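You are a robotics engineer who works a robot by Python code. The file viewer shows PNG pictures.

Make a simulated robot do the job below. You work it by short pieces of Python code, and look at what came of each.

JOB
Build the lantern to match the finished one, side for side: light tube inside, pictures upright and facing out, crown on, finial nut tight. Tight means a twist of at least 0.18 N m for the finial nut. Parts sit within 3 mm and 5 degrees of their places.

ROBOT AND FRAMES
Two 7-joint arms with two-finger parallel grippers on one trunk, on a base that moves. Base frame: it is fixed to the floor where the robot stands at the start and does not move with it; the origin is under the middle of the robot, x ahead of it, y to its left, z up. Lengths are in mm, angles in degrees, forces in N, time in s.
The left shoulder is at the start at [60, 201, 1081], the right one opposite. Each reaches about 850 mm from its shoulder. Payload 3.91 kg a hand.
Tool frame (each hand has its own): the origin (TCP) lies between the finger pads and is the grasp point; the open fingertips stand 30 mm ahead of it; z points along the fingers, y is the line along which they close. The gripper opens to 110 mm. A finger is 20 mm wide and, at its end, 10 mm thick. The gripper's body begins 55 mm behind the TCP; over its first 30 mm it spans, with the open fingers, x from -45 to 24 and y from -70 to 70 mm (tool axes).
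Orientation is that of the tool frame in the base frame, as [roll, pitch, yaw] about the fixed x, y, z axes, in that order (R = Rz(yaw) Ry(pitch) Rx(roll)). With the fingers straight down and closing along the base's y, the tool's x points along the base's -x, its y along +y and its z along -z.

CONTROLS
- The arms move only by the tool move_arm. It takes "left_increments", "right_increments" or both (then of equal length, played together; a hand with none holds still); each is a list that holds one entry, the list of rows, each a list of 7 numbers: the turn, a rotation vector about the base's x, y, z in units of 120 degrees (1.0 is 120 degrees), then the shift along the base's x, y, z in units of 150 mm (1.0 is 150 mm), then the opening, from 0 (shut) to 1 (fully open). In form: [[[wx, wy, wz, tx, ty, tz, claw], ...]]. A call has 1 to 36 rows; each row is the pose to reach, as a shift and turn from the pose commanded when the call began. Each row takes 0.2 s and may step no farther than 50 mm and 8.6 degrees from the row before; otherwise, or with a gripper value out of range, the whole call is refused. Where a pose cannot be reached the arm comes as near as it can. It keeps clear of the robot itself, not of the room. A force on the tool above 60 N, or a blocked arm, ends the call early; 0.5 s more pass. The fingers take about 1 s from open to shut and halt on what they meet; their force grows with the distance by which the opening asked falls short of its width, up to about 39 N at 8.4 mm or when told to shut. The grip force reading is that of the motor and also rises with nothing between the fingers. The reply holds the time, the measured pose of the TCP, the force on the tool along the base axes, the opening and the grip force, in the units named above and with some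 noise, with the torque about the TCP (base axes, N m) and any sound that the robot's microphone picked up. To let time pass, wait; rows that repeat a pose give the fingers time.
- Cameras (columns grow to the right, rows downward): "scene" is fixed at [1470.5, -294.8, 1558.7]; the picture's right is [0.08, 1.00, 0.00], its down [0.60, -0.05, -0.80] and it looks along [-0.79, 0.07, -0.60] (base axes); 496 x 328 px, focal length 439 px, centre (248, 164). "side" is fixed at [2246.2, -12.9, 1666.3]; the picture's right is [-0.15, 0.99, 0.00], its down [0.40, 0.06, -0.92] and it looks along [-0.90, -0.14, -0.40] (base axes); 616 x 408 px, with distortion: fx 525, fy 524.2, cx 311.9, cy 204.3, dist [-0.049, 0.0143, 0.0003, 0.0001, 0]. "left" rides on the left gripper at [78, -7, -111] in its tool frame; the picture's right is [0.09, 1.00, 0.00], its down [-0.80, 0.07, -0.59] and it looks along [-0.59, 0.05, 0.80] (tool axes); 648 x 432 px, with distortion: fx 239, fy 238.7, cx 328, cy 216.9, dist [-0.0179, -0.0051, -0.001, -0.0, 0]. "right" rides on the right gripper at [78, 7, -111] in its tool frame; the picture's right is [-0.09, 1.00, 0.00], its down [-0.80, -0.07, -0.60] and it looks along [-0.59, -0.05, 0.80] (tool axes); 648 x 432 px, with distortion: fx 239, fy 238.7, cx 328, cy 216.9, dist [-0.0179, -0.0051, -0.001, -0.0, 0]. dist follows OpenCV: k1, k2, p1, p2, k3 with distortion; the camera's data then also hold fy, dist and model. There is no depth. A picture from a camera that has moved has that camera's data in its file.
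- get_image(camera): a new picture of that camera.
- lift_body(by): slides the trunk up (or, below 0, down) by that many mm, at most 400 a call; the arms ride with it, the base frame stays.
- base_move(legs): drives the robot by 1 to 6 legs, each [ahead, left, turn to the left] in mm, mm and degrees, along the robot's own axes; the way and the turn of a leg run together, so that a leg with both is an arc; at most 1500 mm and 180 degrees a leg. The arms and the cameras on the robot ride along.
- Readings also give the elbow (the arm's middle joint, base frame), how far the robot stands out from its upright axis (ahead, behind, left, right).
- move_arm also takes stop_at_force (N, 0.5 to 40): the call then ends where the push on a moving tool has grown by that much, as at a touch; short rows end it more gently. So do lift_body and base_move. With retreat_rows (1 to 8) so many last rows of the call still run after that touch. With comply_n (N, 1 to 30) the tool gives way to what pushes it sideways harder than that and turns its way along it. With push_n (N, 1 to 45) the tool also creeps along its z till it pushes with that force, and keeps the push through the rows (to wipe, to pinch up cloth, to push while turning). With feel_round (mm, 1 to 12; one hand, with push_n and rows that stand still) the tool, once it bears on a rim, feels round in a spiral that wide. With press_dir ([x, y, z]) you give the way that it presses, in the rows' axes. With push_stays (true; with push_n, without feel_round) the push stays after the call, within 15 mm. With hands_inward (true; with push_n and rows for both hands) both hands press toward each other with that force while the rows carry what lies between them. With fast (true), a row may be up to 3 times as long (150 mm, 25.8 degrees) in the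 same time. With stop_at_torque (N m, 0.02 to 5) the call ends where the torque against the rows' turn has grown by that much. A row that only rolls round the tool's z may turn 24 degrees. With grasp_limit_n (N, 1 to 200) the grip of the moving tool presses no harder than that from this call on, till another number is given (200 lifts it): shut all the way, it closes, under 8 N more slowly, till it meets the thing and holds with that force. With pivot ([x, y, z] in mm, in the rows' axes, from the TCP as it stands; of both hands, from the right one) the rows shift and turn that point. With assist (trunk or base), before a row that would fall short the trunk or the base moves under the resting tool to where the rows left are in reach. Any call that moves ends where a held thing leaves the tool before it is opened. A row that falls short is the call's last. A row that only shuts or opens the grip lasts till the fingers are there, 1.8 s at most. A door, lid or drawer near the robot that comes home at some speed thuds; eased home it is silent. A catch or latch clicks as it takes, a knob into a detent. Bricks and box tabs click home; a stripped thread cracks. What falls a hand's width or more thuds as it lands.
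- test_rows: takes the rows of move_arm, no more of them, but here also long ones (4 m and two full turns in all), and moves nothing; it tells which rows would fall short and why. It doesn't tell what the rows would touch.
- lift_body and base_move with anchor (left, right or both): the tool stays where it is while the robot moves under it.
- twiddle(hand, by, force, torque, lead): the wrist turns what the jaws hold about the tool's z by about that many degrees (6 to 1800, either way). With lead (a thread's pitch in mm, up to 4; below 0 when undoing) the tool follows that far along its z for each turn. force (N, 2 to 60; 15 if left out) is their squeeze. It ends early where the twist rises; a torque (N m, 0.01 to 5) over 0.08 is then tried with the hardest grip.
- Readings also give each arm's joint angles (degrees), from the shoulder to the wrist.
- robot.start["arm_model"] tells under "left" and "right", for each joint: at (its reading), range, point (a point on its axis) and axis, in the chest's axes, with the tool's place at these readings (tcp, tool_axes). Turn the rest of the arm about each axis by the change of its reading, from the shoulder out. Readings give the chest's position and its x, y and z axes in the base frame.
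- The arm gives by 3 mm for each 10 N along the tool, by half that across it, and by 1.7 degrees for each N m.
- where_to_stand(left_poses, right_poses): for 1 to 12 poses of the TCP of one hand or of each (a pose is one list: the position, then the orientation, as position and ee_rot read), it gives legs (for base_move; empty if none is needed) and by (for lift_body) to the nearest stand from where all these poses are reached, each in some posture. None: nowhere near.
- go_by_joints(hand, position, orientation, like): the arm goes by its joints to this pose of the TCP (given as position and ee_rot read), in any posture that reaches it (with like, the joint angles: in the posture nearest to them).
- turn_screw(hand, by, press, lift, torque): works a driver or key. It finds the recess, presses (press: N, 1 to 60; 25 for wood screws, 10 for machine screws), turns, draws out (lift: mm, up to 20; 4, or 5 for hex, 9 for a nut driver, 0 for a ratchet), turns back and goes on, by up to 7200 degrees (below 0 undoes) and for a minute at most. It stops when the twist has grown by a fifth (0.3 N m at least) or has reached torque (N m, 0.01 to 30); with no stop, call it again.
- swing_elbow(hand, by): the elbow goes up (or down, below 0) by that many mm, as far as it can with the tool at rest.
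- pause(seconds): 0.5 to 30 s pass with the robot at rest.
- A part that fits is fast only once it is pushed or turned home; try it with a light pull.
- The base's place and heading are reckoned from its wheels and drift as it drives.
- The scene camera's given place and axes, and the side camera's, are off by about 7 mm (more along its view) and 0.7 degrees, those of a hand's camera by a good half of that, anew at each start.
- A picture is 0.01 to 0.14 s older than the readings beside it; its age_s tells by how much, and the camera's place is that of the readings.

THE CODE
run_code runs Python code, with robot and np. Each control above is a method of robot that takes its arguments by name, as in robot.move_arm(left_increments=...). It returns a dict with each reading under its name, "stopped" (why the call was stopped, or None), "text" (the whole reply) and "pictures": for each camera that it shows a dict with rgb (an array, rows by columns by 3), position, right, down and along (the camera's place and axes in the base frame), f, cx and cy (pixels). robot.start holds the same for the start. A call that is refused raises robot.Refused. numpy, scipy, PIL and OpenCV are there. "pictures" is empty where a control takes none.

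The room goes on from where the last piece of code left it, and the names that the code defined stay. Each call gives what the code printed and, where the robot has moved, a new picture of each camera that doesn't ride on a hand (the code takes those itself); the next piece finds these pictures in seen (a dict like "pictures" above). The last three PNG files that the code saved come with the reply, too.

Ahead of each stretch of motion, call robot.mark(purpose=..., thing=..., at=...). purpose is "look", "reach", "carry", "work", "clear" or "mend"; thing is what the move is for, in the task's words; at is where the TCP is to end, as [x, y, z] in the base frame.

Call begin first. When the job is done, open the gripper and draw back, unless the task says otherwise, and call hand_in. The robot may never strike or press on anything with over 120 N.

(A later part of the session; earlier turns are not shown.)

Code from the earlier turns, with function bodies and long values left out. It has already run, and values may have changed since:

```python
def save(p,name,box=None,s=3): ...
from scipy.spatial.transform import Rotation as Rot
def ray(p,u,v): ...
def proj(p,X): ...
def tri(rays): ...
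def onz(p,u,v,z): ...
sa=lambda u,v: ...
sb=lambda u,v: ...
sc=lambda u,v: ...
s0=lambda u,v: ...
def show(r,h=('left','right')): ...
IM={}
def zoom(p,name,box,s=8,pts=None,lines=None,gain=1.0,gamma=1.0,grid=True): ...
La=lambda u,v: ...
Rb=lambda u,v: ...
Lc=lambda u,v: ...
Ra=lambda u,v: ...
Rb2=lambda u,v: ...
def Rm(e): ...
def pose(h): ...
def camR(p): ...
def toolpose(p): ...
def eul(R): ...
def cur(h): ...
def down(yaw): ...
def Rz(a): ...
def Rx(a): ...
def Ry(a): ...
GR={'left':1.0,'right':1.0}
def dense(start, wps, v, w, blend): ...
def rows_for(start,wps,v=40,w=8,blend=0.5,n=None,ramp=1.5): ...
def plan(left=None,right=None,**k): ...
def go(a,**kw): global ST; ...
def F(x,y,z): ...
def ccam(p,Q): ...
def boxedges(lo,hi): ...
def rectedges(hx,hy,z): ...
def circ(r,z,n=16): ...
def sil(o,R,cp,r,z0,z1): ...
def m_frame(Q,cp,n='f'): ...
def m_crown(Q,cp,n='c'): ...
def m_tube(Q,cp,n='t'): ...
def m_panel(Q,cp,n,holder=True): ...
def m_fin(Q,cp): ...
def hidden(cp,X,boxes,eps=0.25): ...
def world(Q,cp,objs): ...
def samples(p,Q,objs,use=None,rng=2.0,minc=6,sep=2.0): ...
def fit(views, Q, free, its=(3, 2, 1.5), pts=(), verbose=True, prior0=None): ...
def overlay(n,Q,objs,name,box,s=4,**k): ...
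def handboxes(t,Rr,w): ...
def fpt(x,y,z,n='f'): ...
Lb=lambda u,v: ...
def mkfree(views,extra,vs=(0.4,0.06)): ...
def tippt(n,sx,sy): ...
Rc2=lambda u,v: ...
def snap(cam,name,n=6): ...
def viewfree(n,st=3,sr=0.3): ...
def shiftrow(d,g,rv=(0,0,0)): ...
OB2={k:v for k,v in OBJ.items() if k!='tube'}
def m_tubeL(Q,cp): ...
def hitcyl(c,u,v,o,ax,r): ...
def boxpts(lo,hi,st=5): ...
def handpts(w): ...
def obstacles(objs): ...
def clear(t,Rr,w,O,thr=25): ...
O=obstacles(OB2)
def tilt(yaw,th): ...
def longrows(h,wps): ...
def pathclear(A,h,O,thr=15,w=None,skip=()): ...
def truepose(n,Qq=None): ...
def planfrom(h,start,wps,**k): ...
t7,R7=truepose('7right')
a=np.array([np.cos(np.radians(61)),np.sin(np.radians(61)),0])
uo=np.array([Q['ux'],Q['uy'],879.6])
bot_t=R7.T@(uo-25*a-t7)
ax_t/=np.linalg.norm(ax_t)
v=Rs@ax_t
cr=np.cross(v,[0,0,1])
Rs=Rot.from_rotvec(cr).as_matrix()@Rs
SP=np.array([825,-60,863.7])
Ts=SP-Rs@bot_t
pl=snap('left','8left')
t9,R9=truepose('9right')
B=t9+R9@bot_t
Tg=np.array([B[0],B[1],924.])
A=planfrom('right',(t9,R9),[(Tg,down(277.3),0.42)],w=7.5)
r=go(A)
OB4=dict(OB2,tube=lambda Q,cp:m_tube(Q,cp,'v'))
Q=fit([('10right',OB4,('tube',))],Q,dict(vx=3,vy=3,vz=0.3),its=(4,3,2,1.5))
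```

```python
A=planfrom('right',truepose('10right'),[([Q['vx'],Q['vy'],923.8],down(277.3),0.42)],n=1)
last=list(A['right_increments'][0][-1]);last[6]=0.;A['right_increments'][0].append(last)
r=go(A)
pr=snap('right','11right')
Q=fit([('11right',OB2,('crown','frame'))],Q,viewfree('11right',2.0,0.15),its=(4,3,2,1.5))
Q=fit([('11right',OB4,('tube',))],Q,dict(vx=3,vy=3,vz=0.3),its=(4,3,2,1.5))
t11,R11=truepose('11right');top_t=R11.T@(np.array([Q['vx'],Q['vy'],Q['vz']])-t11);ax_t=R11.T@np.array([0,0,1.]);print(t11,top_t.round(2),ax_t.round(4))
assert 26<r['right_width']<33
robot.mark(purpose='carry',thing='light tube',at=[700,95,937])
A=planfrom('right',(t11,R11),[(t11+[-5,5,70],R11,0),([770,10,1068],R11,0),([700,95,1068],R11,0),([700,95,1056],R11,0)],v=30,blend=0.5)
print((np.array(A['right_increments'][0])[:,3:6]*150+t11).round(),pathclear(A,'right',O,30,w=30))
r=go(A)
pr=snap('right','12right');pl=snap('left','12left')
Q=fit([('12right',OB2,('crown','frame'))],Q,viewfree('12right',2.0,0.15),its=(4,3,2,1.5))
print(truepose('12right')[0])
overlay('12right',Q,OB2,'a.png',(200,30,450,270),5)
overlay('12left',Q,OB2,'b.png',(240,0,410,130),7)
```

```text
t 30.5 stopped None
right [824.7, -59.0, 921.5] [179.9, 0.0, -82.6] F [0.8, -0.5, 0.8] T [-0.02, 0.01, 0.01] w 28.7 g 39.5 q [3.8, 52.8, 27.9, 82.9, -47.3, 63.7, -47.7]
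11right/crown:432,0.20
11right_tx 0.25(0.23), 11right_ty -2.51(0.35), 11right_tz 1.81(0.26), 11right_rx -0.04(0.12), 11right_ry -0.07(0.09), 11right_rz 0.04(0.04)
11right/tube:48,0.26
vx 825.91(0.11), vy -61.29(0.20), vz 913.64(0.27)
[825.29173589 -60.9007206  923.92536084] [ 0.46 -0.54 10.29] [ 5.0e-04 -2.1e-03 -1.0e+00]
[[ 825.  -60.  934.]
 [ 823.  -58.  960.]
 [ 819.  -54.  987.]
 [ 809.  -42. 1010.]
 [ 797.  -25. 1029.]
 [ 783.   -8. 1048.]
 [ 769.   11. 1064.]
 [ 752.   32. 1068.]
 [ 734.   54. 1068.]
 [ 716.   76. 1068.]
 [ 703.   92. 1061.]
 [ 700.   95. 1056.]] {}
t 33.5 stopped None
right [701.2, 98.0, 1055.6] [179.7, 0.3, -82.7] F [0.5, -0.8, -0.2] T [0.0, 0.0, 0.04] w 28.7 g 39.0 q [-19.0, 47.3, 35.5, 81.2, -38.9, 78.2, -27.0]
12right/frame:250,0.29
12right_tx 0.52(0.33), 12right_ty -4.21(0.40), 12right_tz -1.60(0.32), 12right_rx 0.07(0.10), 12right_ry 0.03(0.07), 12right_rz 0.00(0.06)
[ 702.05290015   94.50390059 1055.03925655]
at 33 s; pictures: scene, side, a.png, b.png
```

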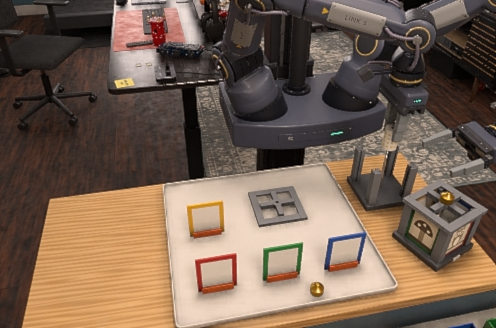

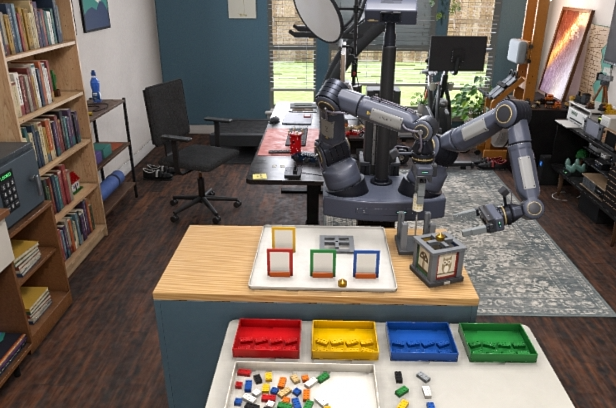

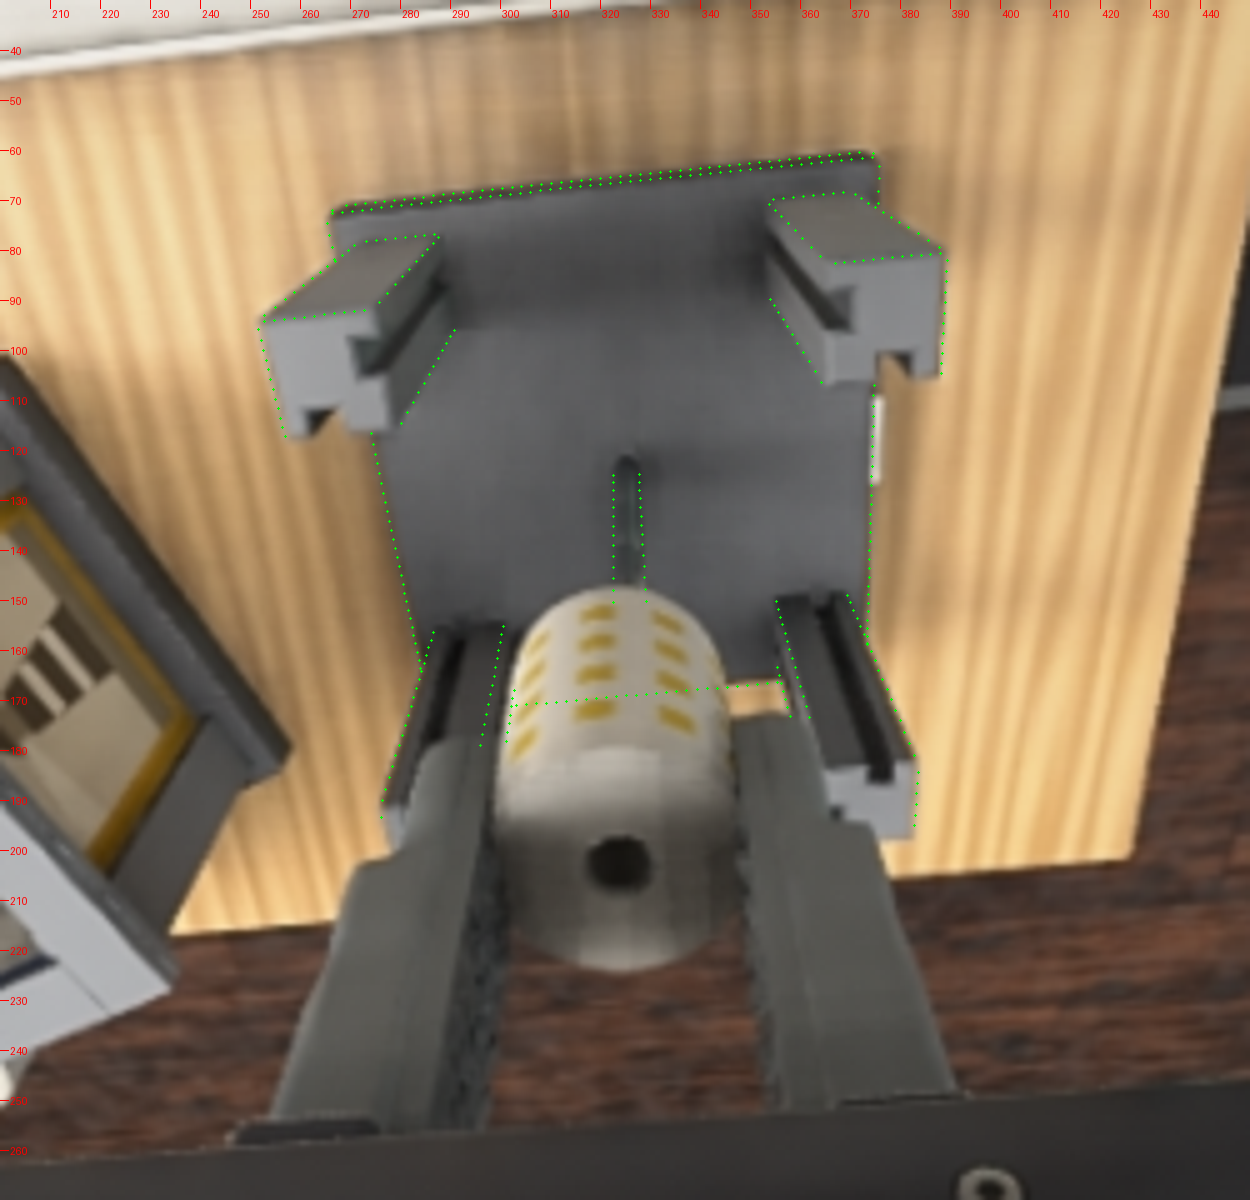

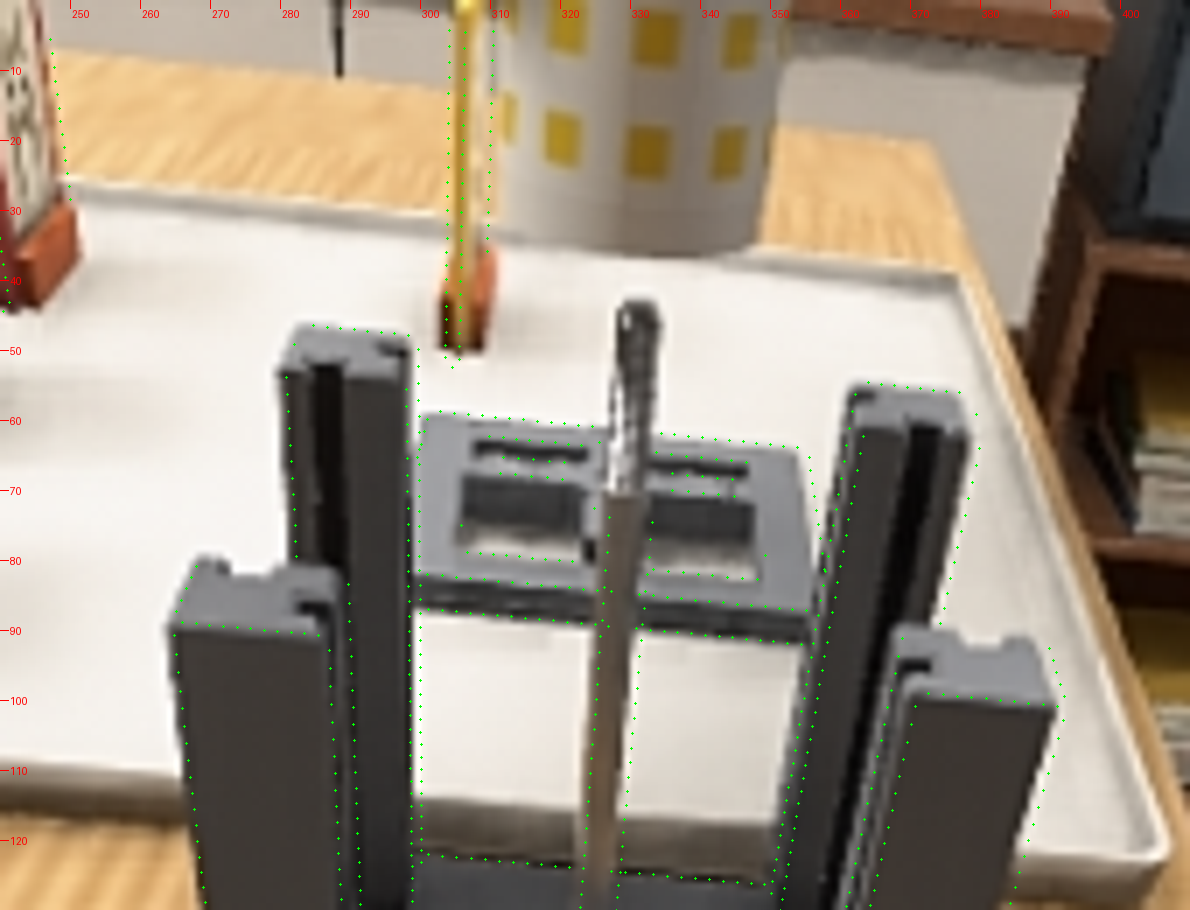

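```python
Q=fit([('12left',OB2,('frame','crown'))],Q,viewfree('12left',2.0,0.15),its=(3,2,1.5))
t,Rr=truepose('12right');top=t+Rr@top_t;ax=Rr@ax_t;print('top',top,'bottom',top-50*ax,'rod',Q['fx'],Q['fy'],eul(Rr))
Q.update(vx=top[0],vy=top[1],vz=top[2])
def m_tubeH(Q,cp):
    o=np.array([Q['vx'],Q['vy'],Q['vz']]);R=np.eye(3);r=Q['tr']
    return o,R,[((-r*.7,-r*.7,-50),(r*.7,r*.7,0)),((-r*.92,-r*.38,-50),(r*.92,r*.38,0)),((-r*.38,-r*.92,-50),(r*.38,r*.92,0))],circ(r,0)+circ(r,-50)+circ(Q['th'],0,8)+sil(o,R,cp,r,-50,0)
OB5=dict(OB2,tube=m_tubeH)
q=fit([('12right',OB5,('tube',))],Q,dict(vx=3,vy=3,vz=0.3),its=(2,1.5))
q=fit([('12left',OB5,('tube',))],Q,dict(vx=3,vy=1,vz=1),its=(2,1.5))
overlay('12left',q,OB5,'b.png',(280,0,380,70),12)
```

```text
12left/frame:510,0.31 12left/crown:128,0.18
12left_tx -0.36(0.26), 12left_ty 1.02(0.14), 12left_tz 0.54(0.17), 12left_rx -0.05(0.02), 12left_ry 0.01(0.06), 12left_rz -0.20(0.05)
top [ 702.56524548   94.19876628 1044.74327485] bottom [702.03821247  94.60676177 994.74771729] rod 700.0241560002075 94.9405406777015 [179.58015494   0.51023768 -82.69230622]
12right/tube:62,0.43
vx 702.18(0.12), vy 94.59(0.15), vz 1044.88(0.25)
12left/tube:31,0.29
vx 702.07(0.14), vy 94.32(0.87), vz 1045.02(0.33)
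at 33 s; pictures: b.png
```

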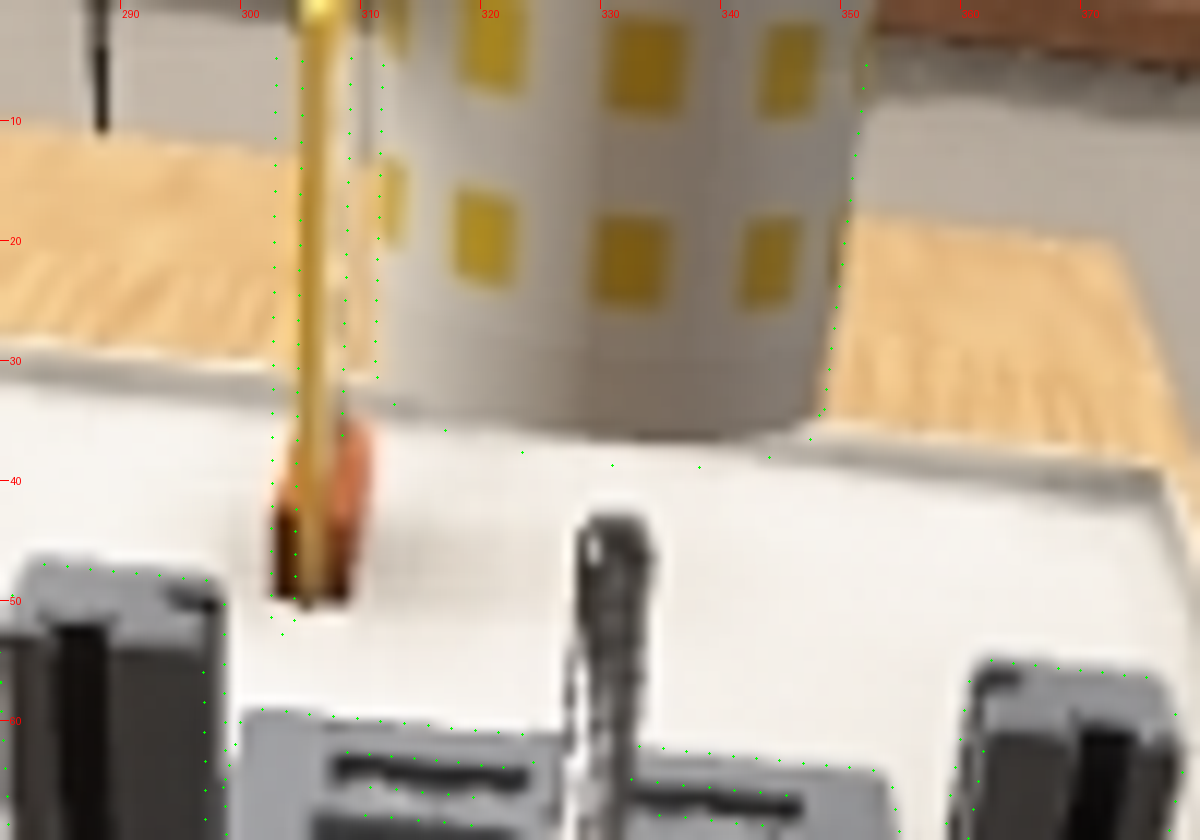

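```python
t,Rr=truepose('12right');Rv=Rot.from_rotvec(np.cross(Rr@ax_t,[0,0,1])).as_matrix()@Rr
T0=np.array([Q['fx'],Q['fy'],0])-Rv@top_t*np.array([1,1,0])
rv=Rot.from_matrix(Rv@Rr.T).as_rotvec(degrees=True)
rows=[shiftrow(T0+[0,0,z]-t,0,rv) for z in(1052,1048,1044,1040,1030,1015,1000,985,970,955,945,940,937,935,933)]
robot.mark(purpose='carry',thing='light tube',at=[700,95,936])
r=go({'right_increments':[rows]},stop_at_force=4)
pr=snap('right','13right');pl=snap('left','13left')
zoom(pr,'a.png',(100,0,550,290),3);overlay('13left',Q,OB2,'b.png',(240,0,410,200),5)
```

```text
t 36.6 stopped stopped in row 8 (right hand): the force on the tool changed by as much as was asked; the commanded pose now lies on the row's line, as far along as the tool got
right [697.1, 98.5, 1002.6] [-179.4, -0.4, -82.7] F [3.1, -1.8, 0.5] T [0.0, -0.01, 0.01] w 28.7 g 38.9 q [-19.1, 50.3, 32.5, 86.4, -42.2, 70.7, -23.9]
at 37 s; pictures: scene, side, a.png, b.png
```

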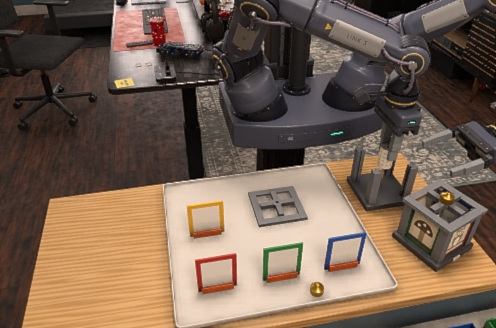

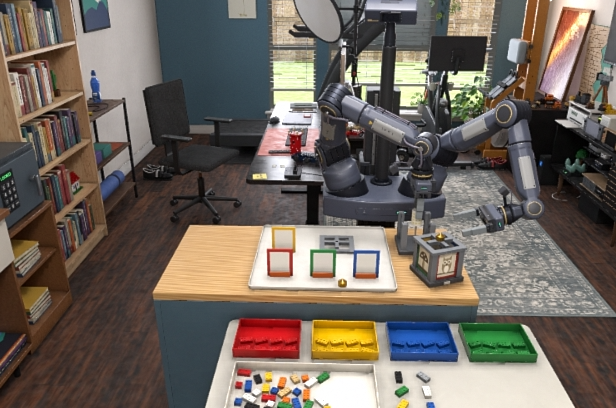

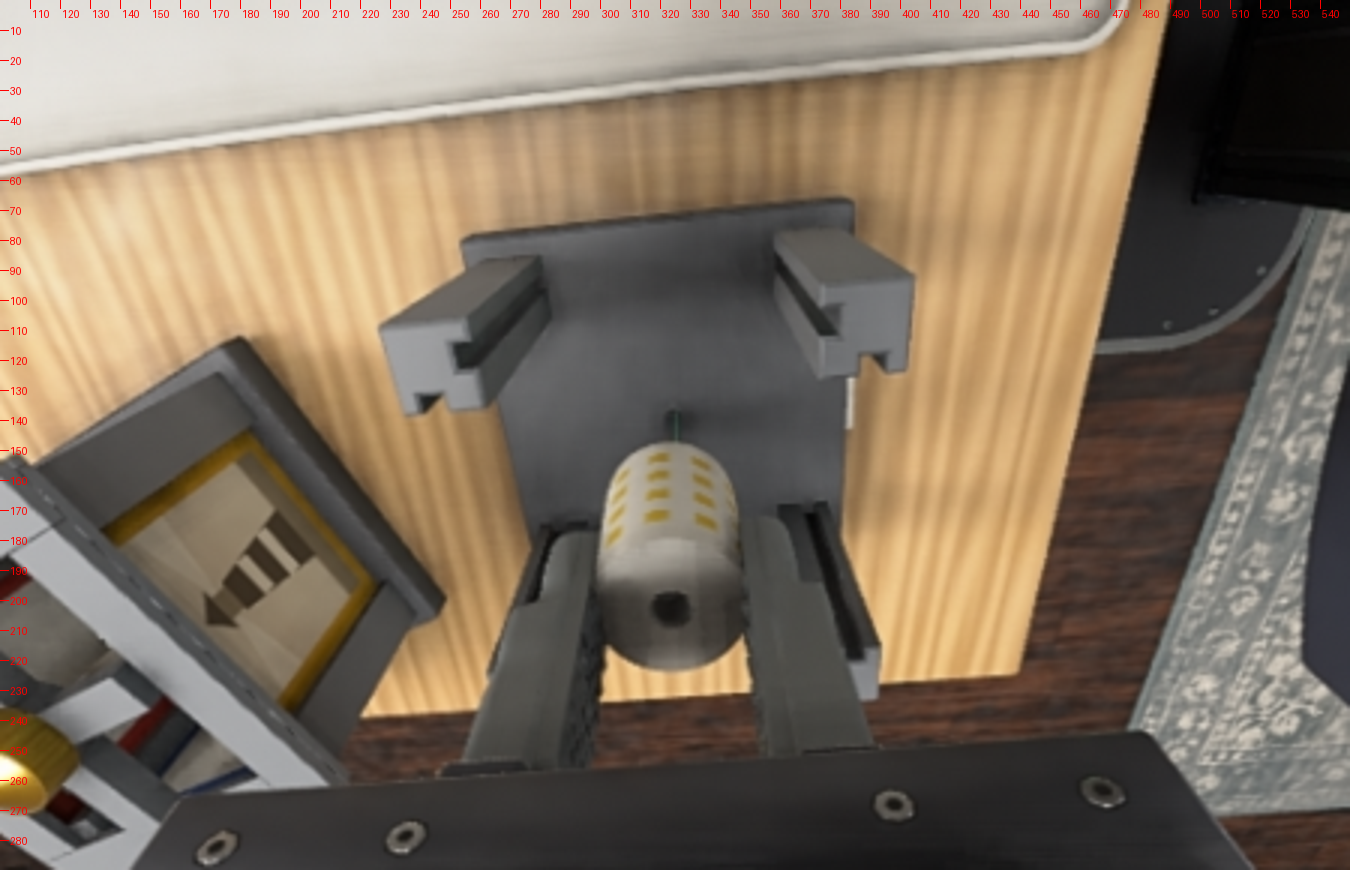

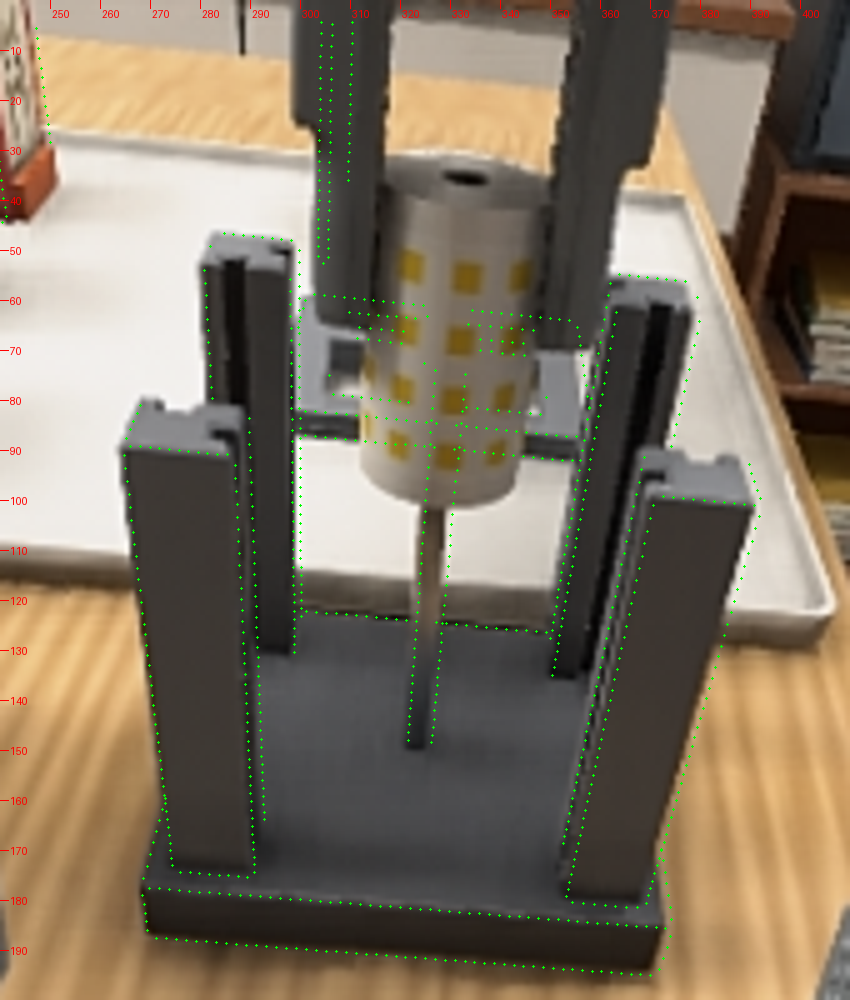

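```python
Q=fit([('13right',OB2,('frame',))],Q,viewfree('13right',3.0,0.15),its=(6,4,3,2,1.5))
t,Rr=truepose('13right');print(t,eul(Rr))
rv=Rot.from_matrix(Rv@Rr.T).as_rotvec(degrees=True)*0.7;print(rv,T0)
dxy=np.array([1.6,-0.8,0])
rows=[shiftrow(dxy+[0,0,z-t[2]],0,rv) for z in(994,982,970,958,947,941,938,936,934,932)]
r=go({'right_increments':[rows]},stop_at_force=6,comply_n=2)
pr=snap('right','14right');pl=snap('left','14left')
zoom(pr,'a.png',(100,0,550,290),3);zoom(pl,'b.png',(240,0,410,200),5)
```

```text
13right/frame:264,0.22
13right_tx 0.32(0.21), 13right_ty -4.22(0.28), 13right_tz 0.39(0.19), 13right_rx 0.14(0.09), 13right_ry 0.01(0.06), 13right_rz 0.02(0.05)
[ 698.37084695   95.46430771 1003.03875408] [-179.42733061   -0.38628638  -82.62988605]
[ 0.20662014  0.34630637 -0.04326475] [699.40332902  95.32965458   0.        ]
t 40.3 stopped stopped in row 10 (right hand): the force on the tool changed by as much as was asked; the commanded pose now lies on the row's line, as far along as the tool got
right [698.4, 98.3, 936.1] [-180.0, -0.4, -82.7] F [1.6, -0.5, -0.2] T [0.01, -0.03, 0.04] w 28.7 g 39.1 q [-18.4, 56.1, 28.7, 89.4, -45.9, 62.4, -21.7]
at 40 s; pictures: scene, side, a.png, b.png
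```

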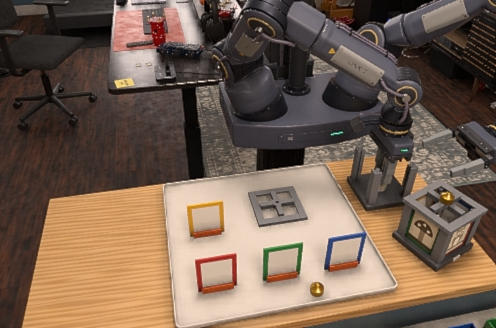

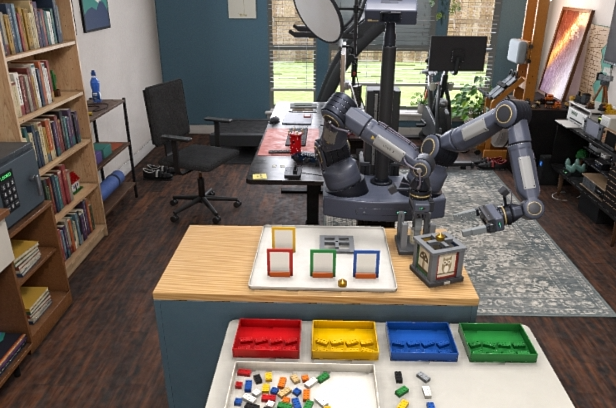

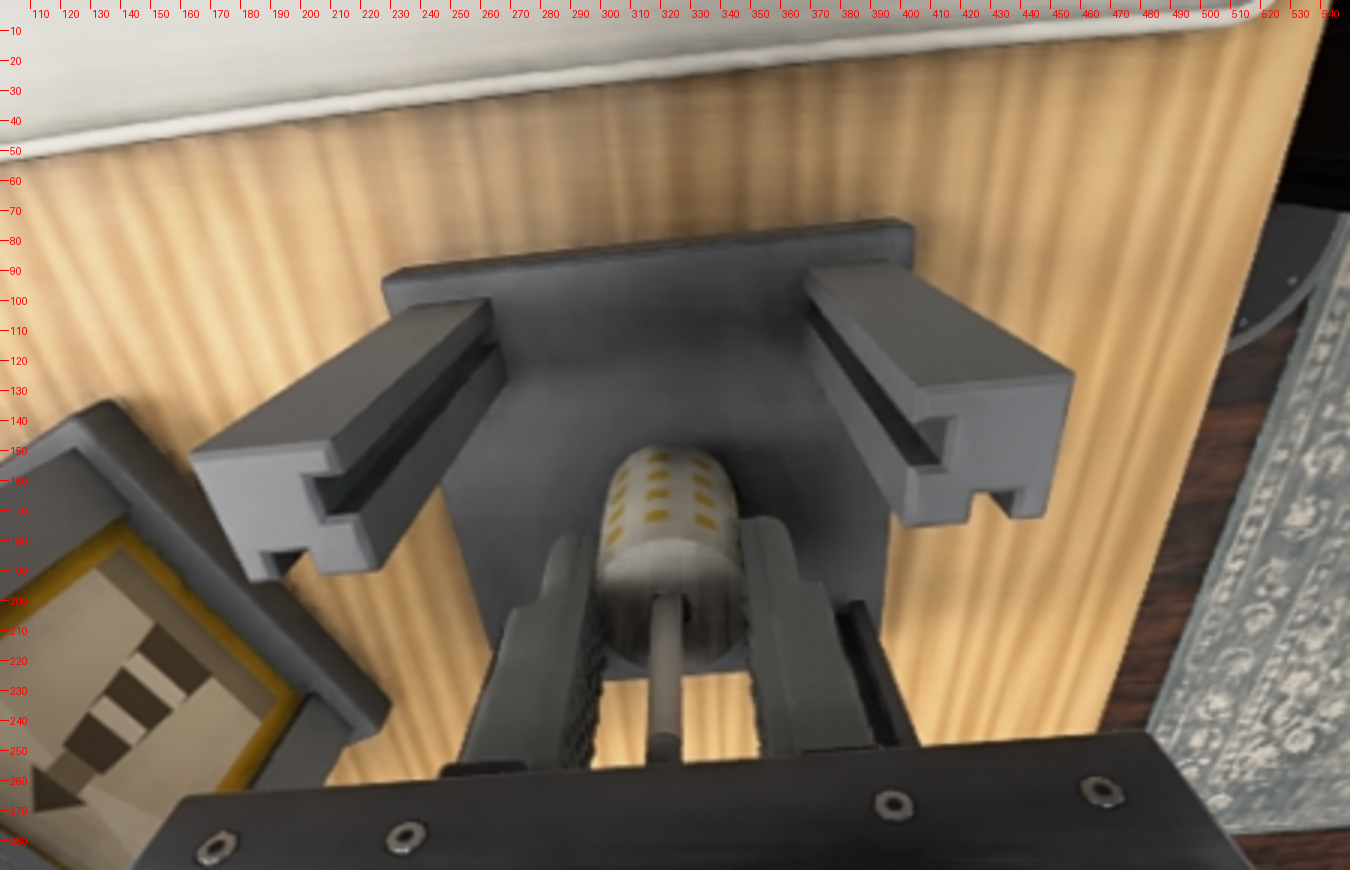

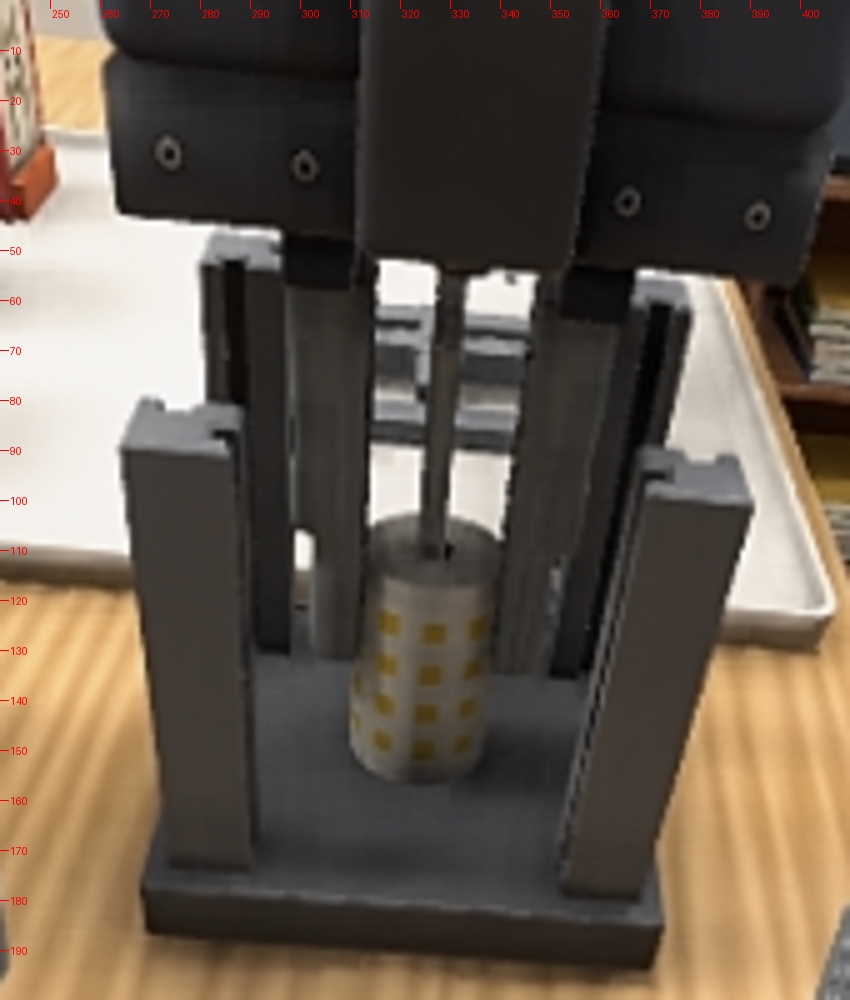

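```python
Q=fit([('14right',OB2,('frame',))],Q,viewfree('14right',3.0,0.15),its=(9,6,4,3,2,1.5))
print(truepose('14right')[0])
zoom(IM['14right'],'a.png',(155,135,245,205),14,gamma=0.8)
zoom(IM['14right'],'b.png',(385,112,475,182),14,gamma=0.8)
zoom(IM['10right'],'c.png',(75,115,245,290),7)
```

```text
14right/frame:545,0.19
14right_tx 1.16(0.09), 14right_ty -3.27(0.06), 14right_tz 0.67(0.05), 14right_rx 0.13(0.03), 14right_ry -0.04(0.04), 14right_rz -0.01(0.02)
[698.73070608  95.54263909 936.85051008]
at 40 s; pictures: a.png, b.png, c.png
```

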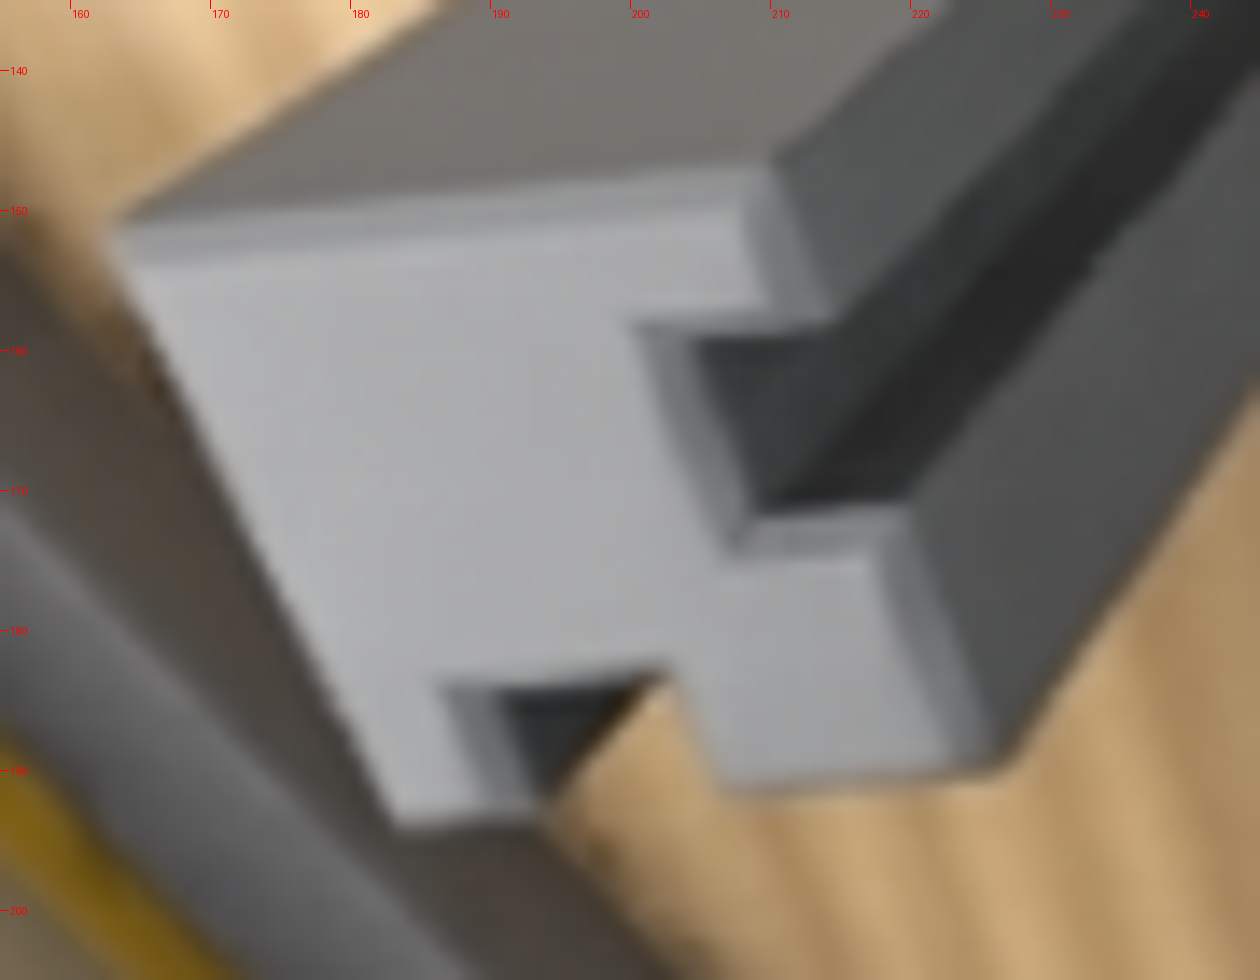

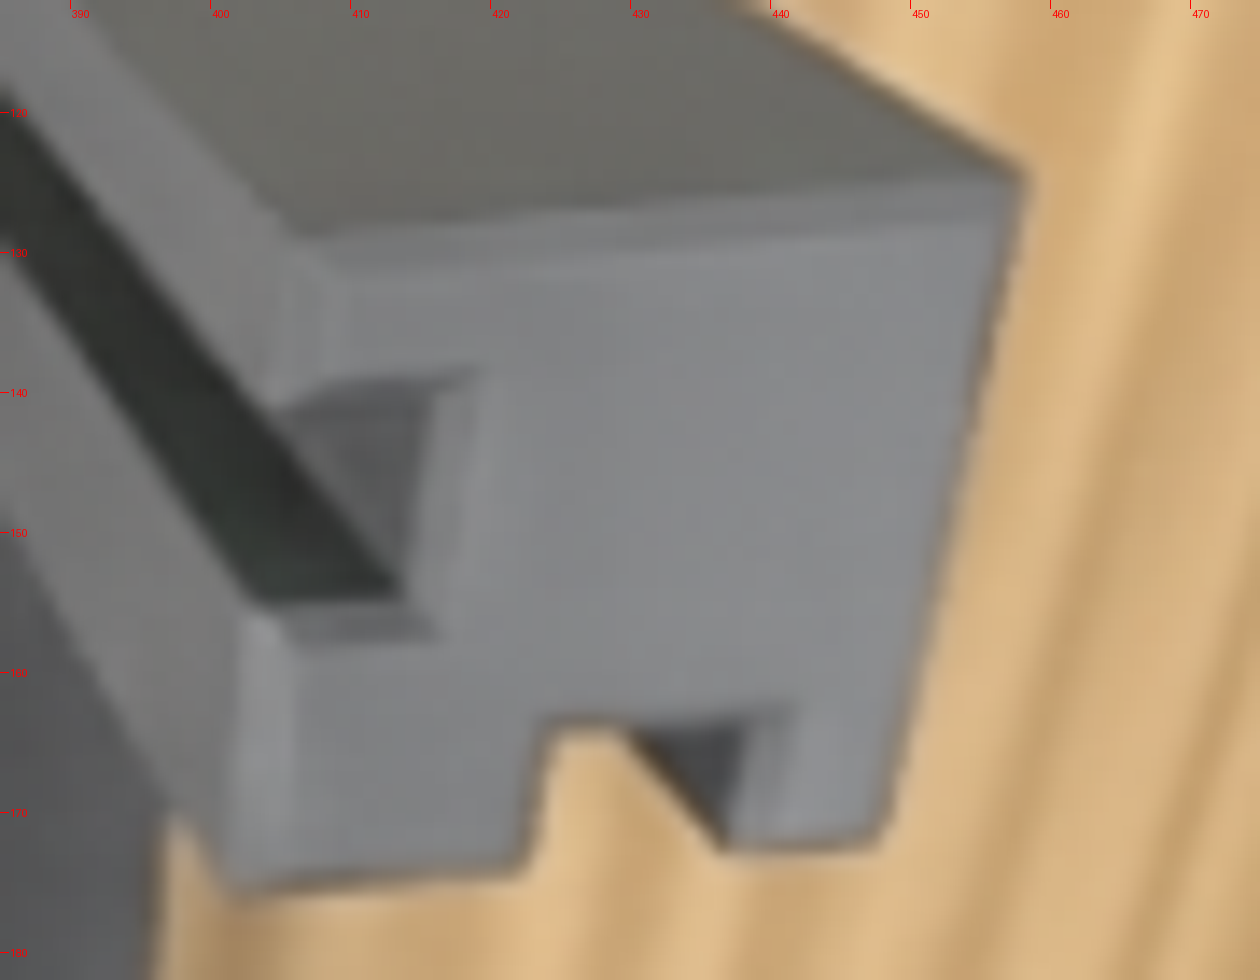

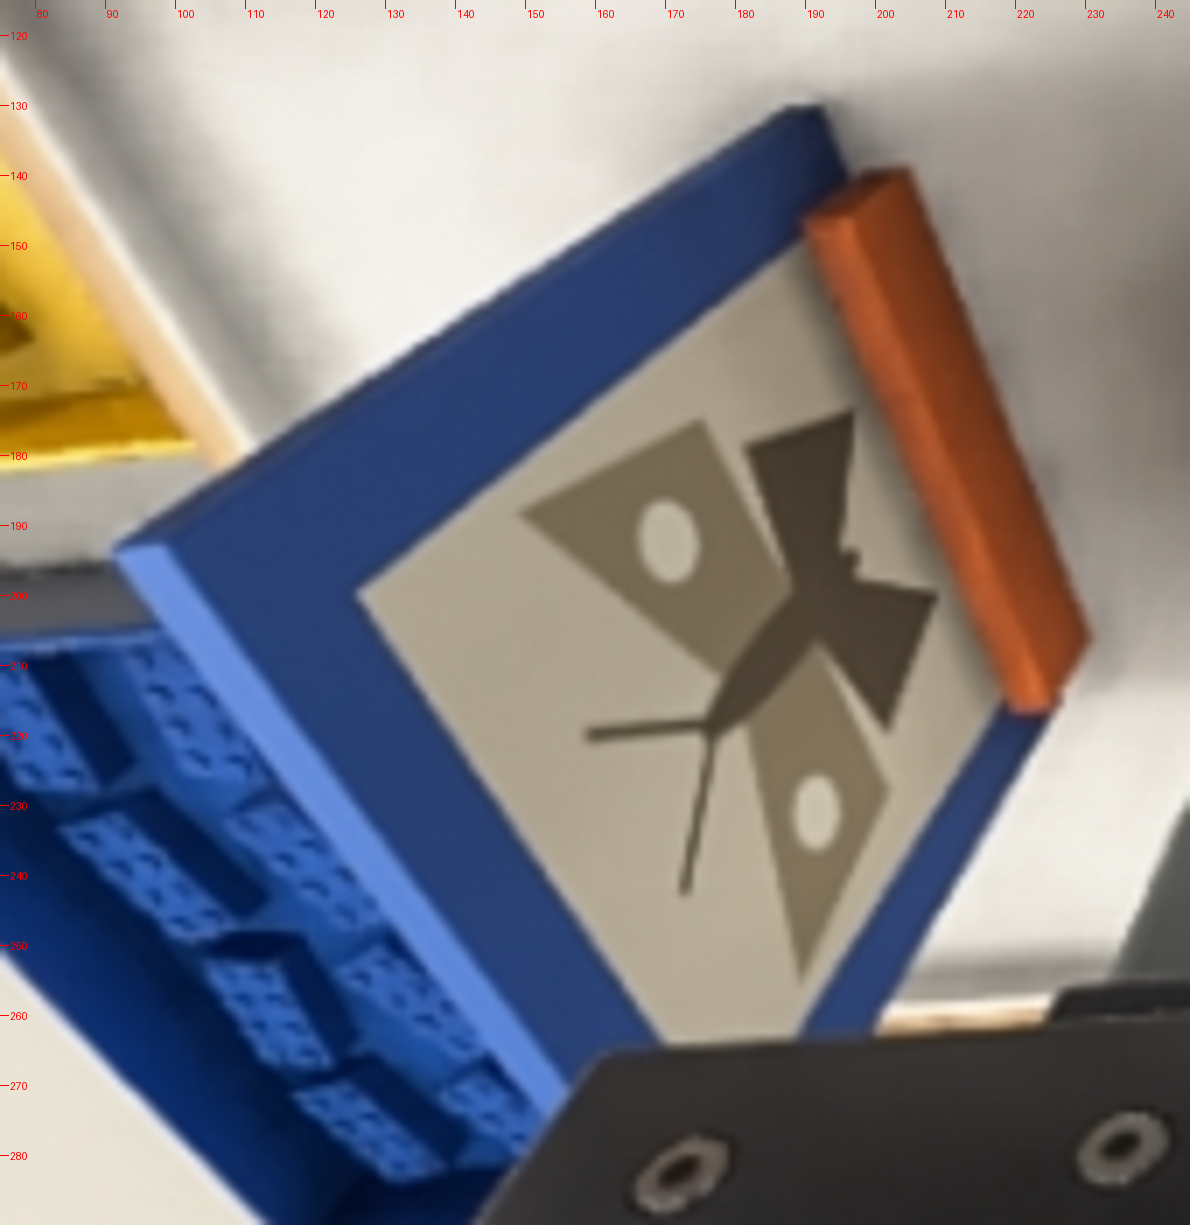

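```python
c=ccam(IM['14right'],Q)
def tof(X): return Rz(Q['fyaw']).T@(np.array(X)-np.array([Q['fx'],Q['fy'],0]))
for (x0,y0),L in(((155,135),[(112,222),(778,155),(843,320),(690,340),(757,513),(907,502),(1012,765),(500,690),(550,800)]),((385,112),[(1028,172),(285,237),(272,412),(435,395),(400,598),(250,605),(748,725),(725,845)])):
    print([tof(onz(c,x0+u/14,y0+v/14,965.8))[:2].round(2).tolist() for u,v in L])
# panel: picture border on both faces
def m_panel(Q,cp,n,holder=True):
    o=np.array([Q[n+'x'],Q[n+'y'],Q[n+'z']]);R=Rz(Q[n+'yaw'])@Ry(Q[n+'lean'])@Rx(Q[n+'roll'])
    return panelgeo(Q,o,R,cp,holder)
def panelgeo(Q,o,R,cp,holder):
    lo=(-Q['pt'],-Q['pw'],0);hi=(Q['pt'],Q['pw'],Q['ph'])
    B=[(lo,hi)]
    if holder: B.append(((-9,-31.5,-1),(9,31.5,14.5)))
    E=[]
    for a,b in boxedges(lo,hi):
        a=a.copy();b=b.copy()
        if a[2]!=b[2]: a[2]=4
        elif a[0]!=b[0]: continue
        elif a[2]==0: a[1]+=4;b[1]-=4
        E.append((a,b))
    w=Q['pw']-Q['pb'];z0=Q['pb0'];z1=Q['ph']-Q['pb1']
    for x in(-Q['pt']-.02,Q['pt']+.02):
        E+=[((x,-w,z0),(x,-w,z1)),((x,w,z0),(x,w,z1)),((x,-w,z1),(x,w,z1)),((x,-w,z0),(x,w,z0))]
    return o,R,B,E
c=ccam(IM['10right'],Q)
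print([onz(c,75+u/7,115+v/7,952).round(1) for u,v in[(113,548),(166,545)]],[onz(c,75+u/7,115+v/7,863.7).round(1) for u,v in[(822,106)]])
Q.update(pt=2.0,pw=37.5,ph=88.5,pb=9.,pb0=9.,pb1=9.)
for n,(x,y) in dict(yel=(804.5,-317),red=(950.5,-299),grn=(935.5,-175),blu=(917,-51)).items():
    Q.update({n+'x':x,n+'y':y,n+'z':863.7,n+'yaw':7.3,n+'lean':0.})
overlay('10right',Q,OB2,'a.png',(0,0,260,290),4);overlay('5bright',Q,OB2,'b.png',(0,160,280,300),5);overlay('2right',Q,OB2,'c.png',(80,100,420,280),4)
```

```text
[[51.5, -51.8], [33.82, -51.84], [33.75, -47.45], [37.93, -47.3], [38.03, -42.39], [33.89, -42.32], [33.76, -34.22], [47.2, -37.86], [47.27, -34.33]]
[[-51.69, -51.71], [-33.91, -51.65], [-34.01, -47.35], [-38.04, -47.43], [-37.8, -42.16], [-33.94, -42.31], [-47.48, -37.8], [-47.49, -34.32]]
[array([924.7, -86.3, 952. ]), array([921.2, -86.7, 952. ])] [array([921.5, -86.6, 863.7])]
at 40 s; pictures: a.png, b.png, c.png
```

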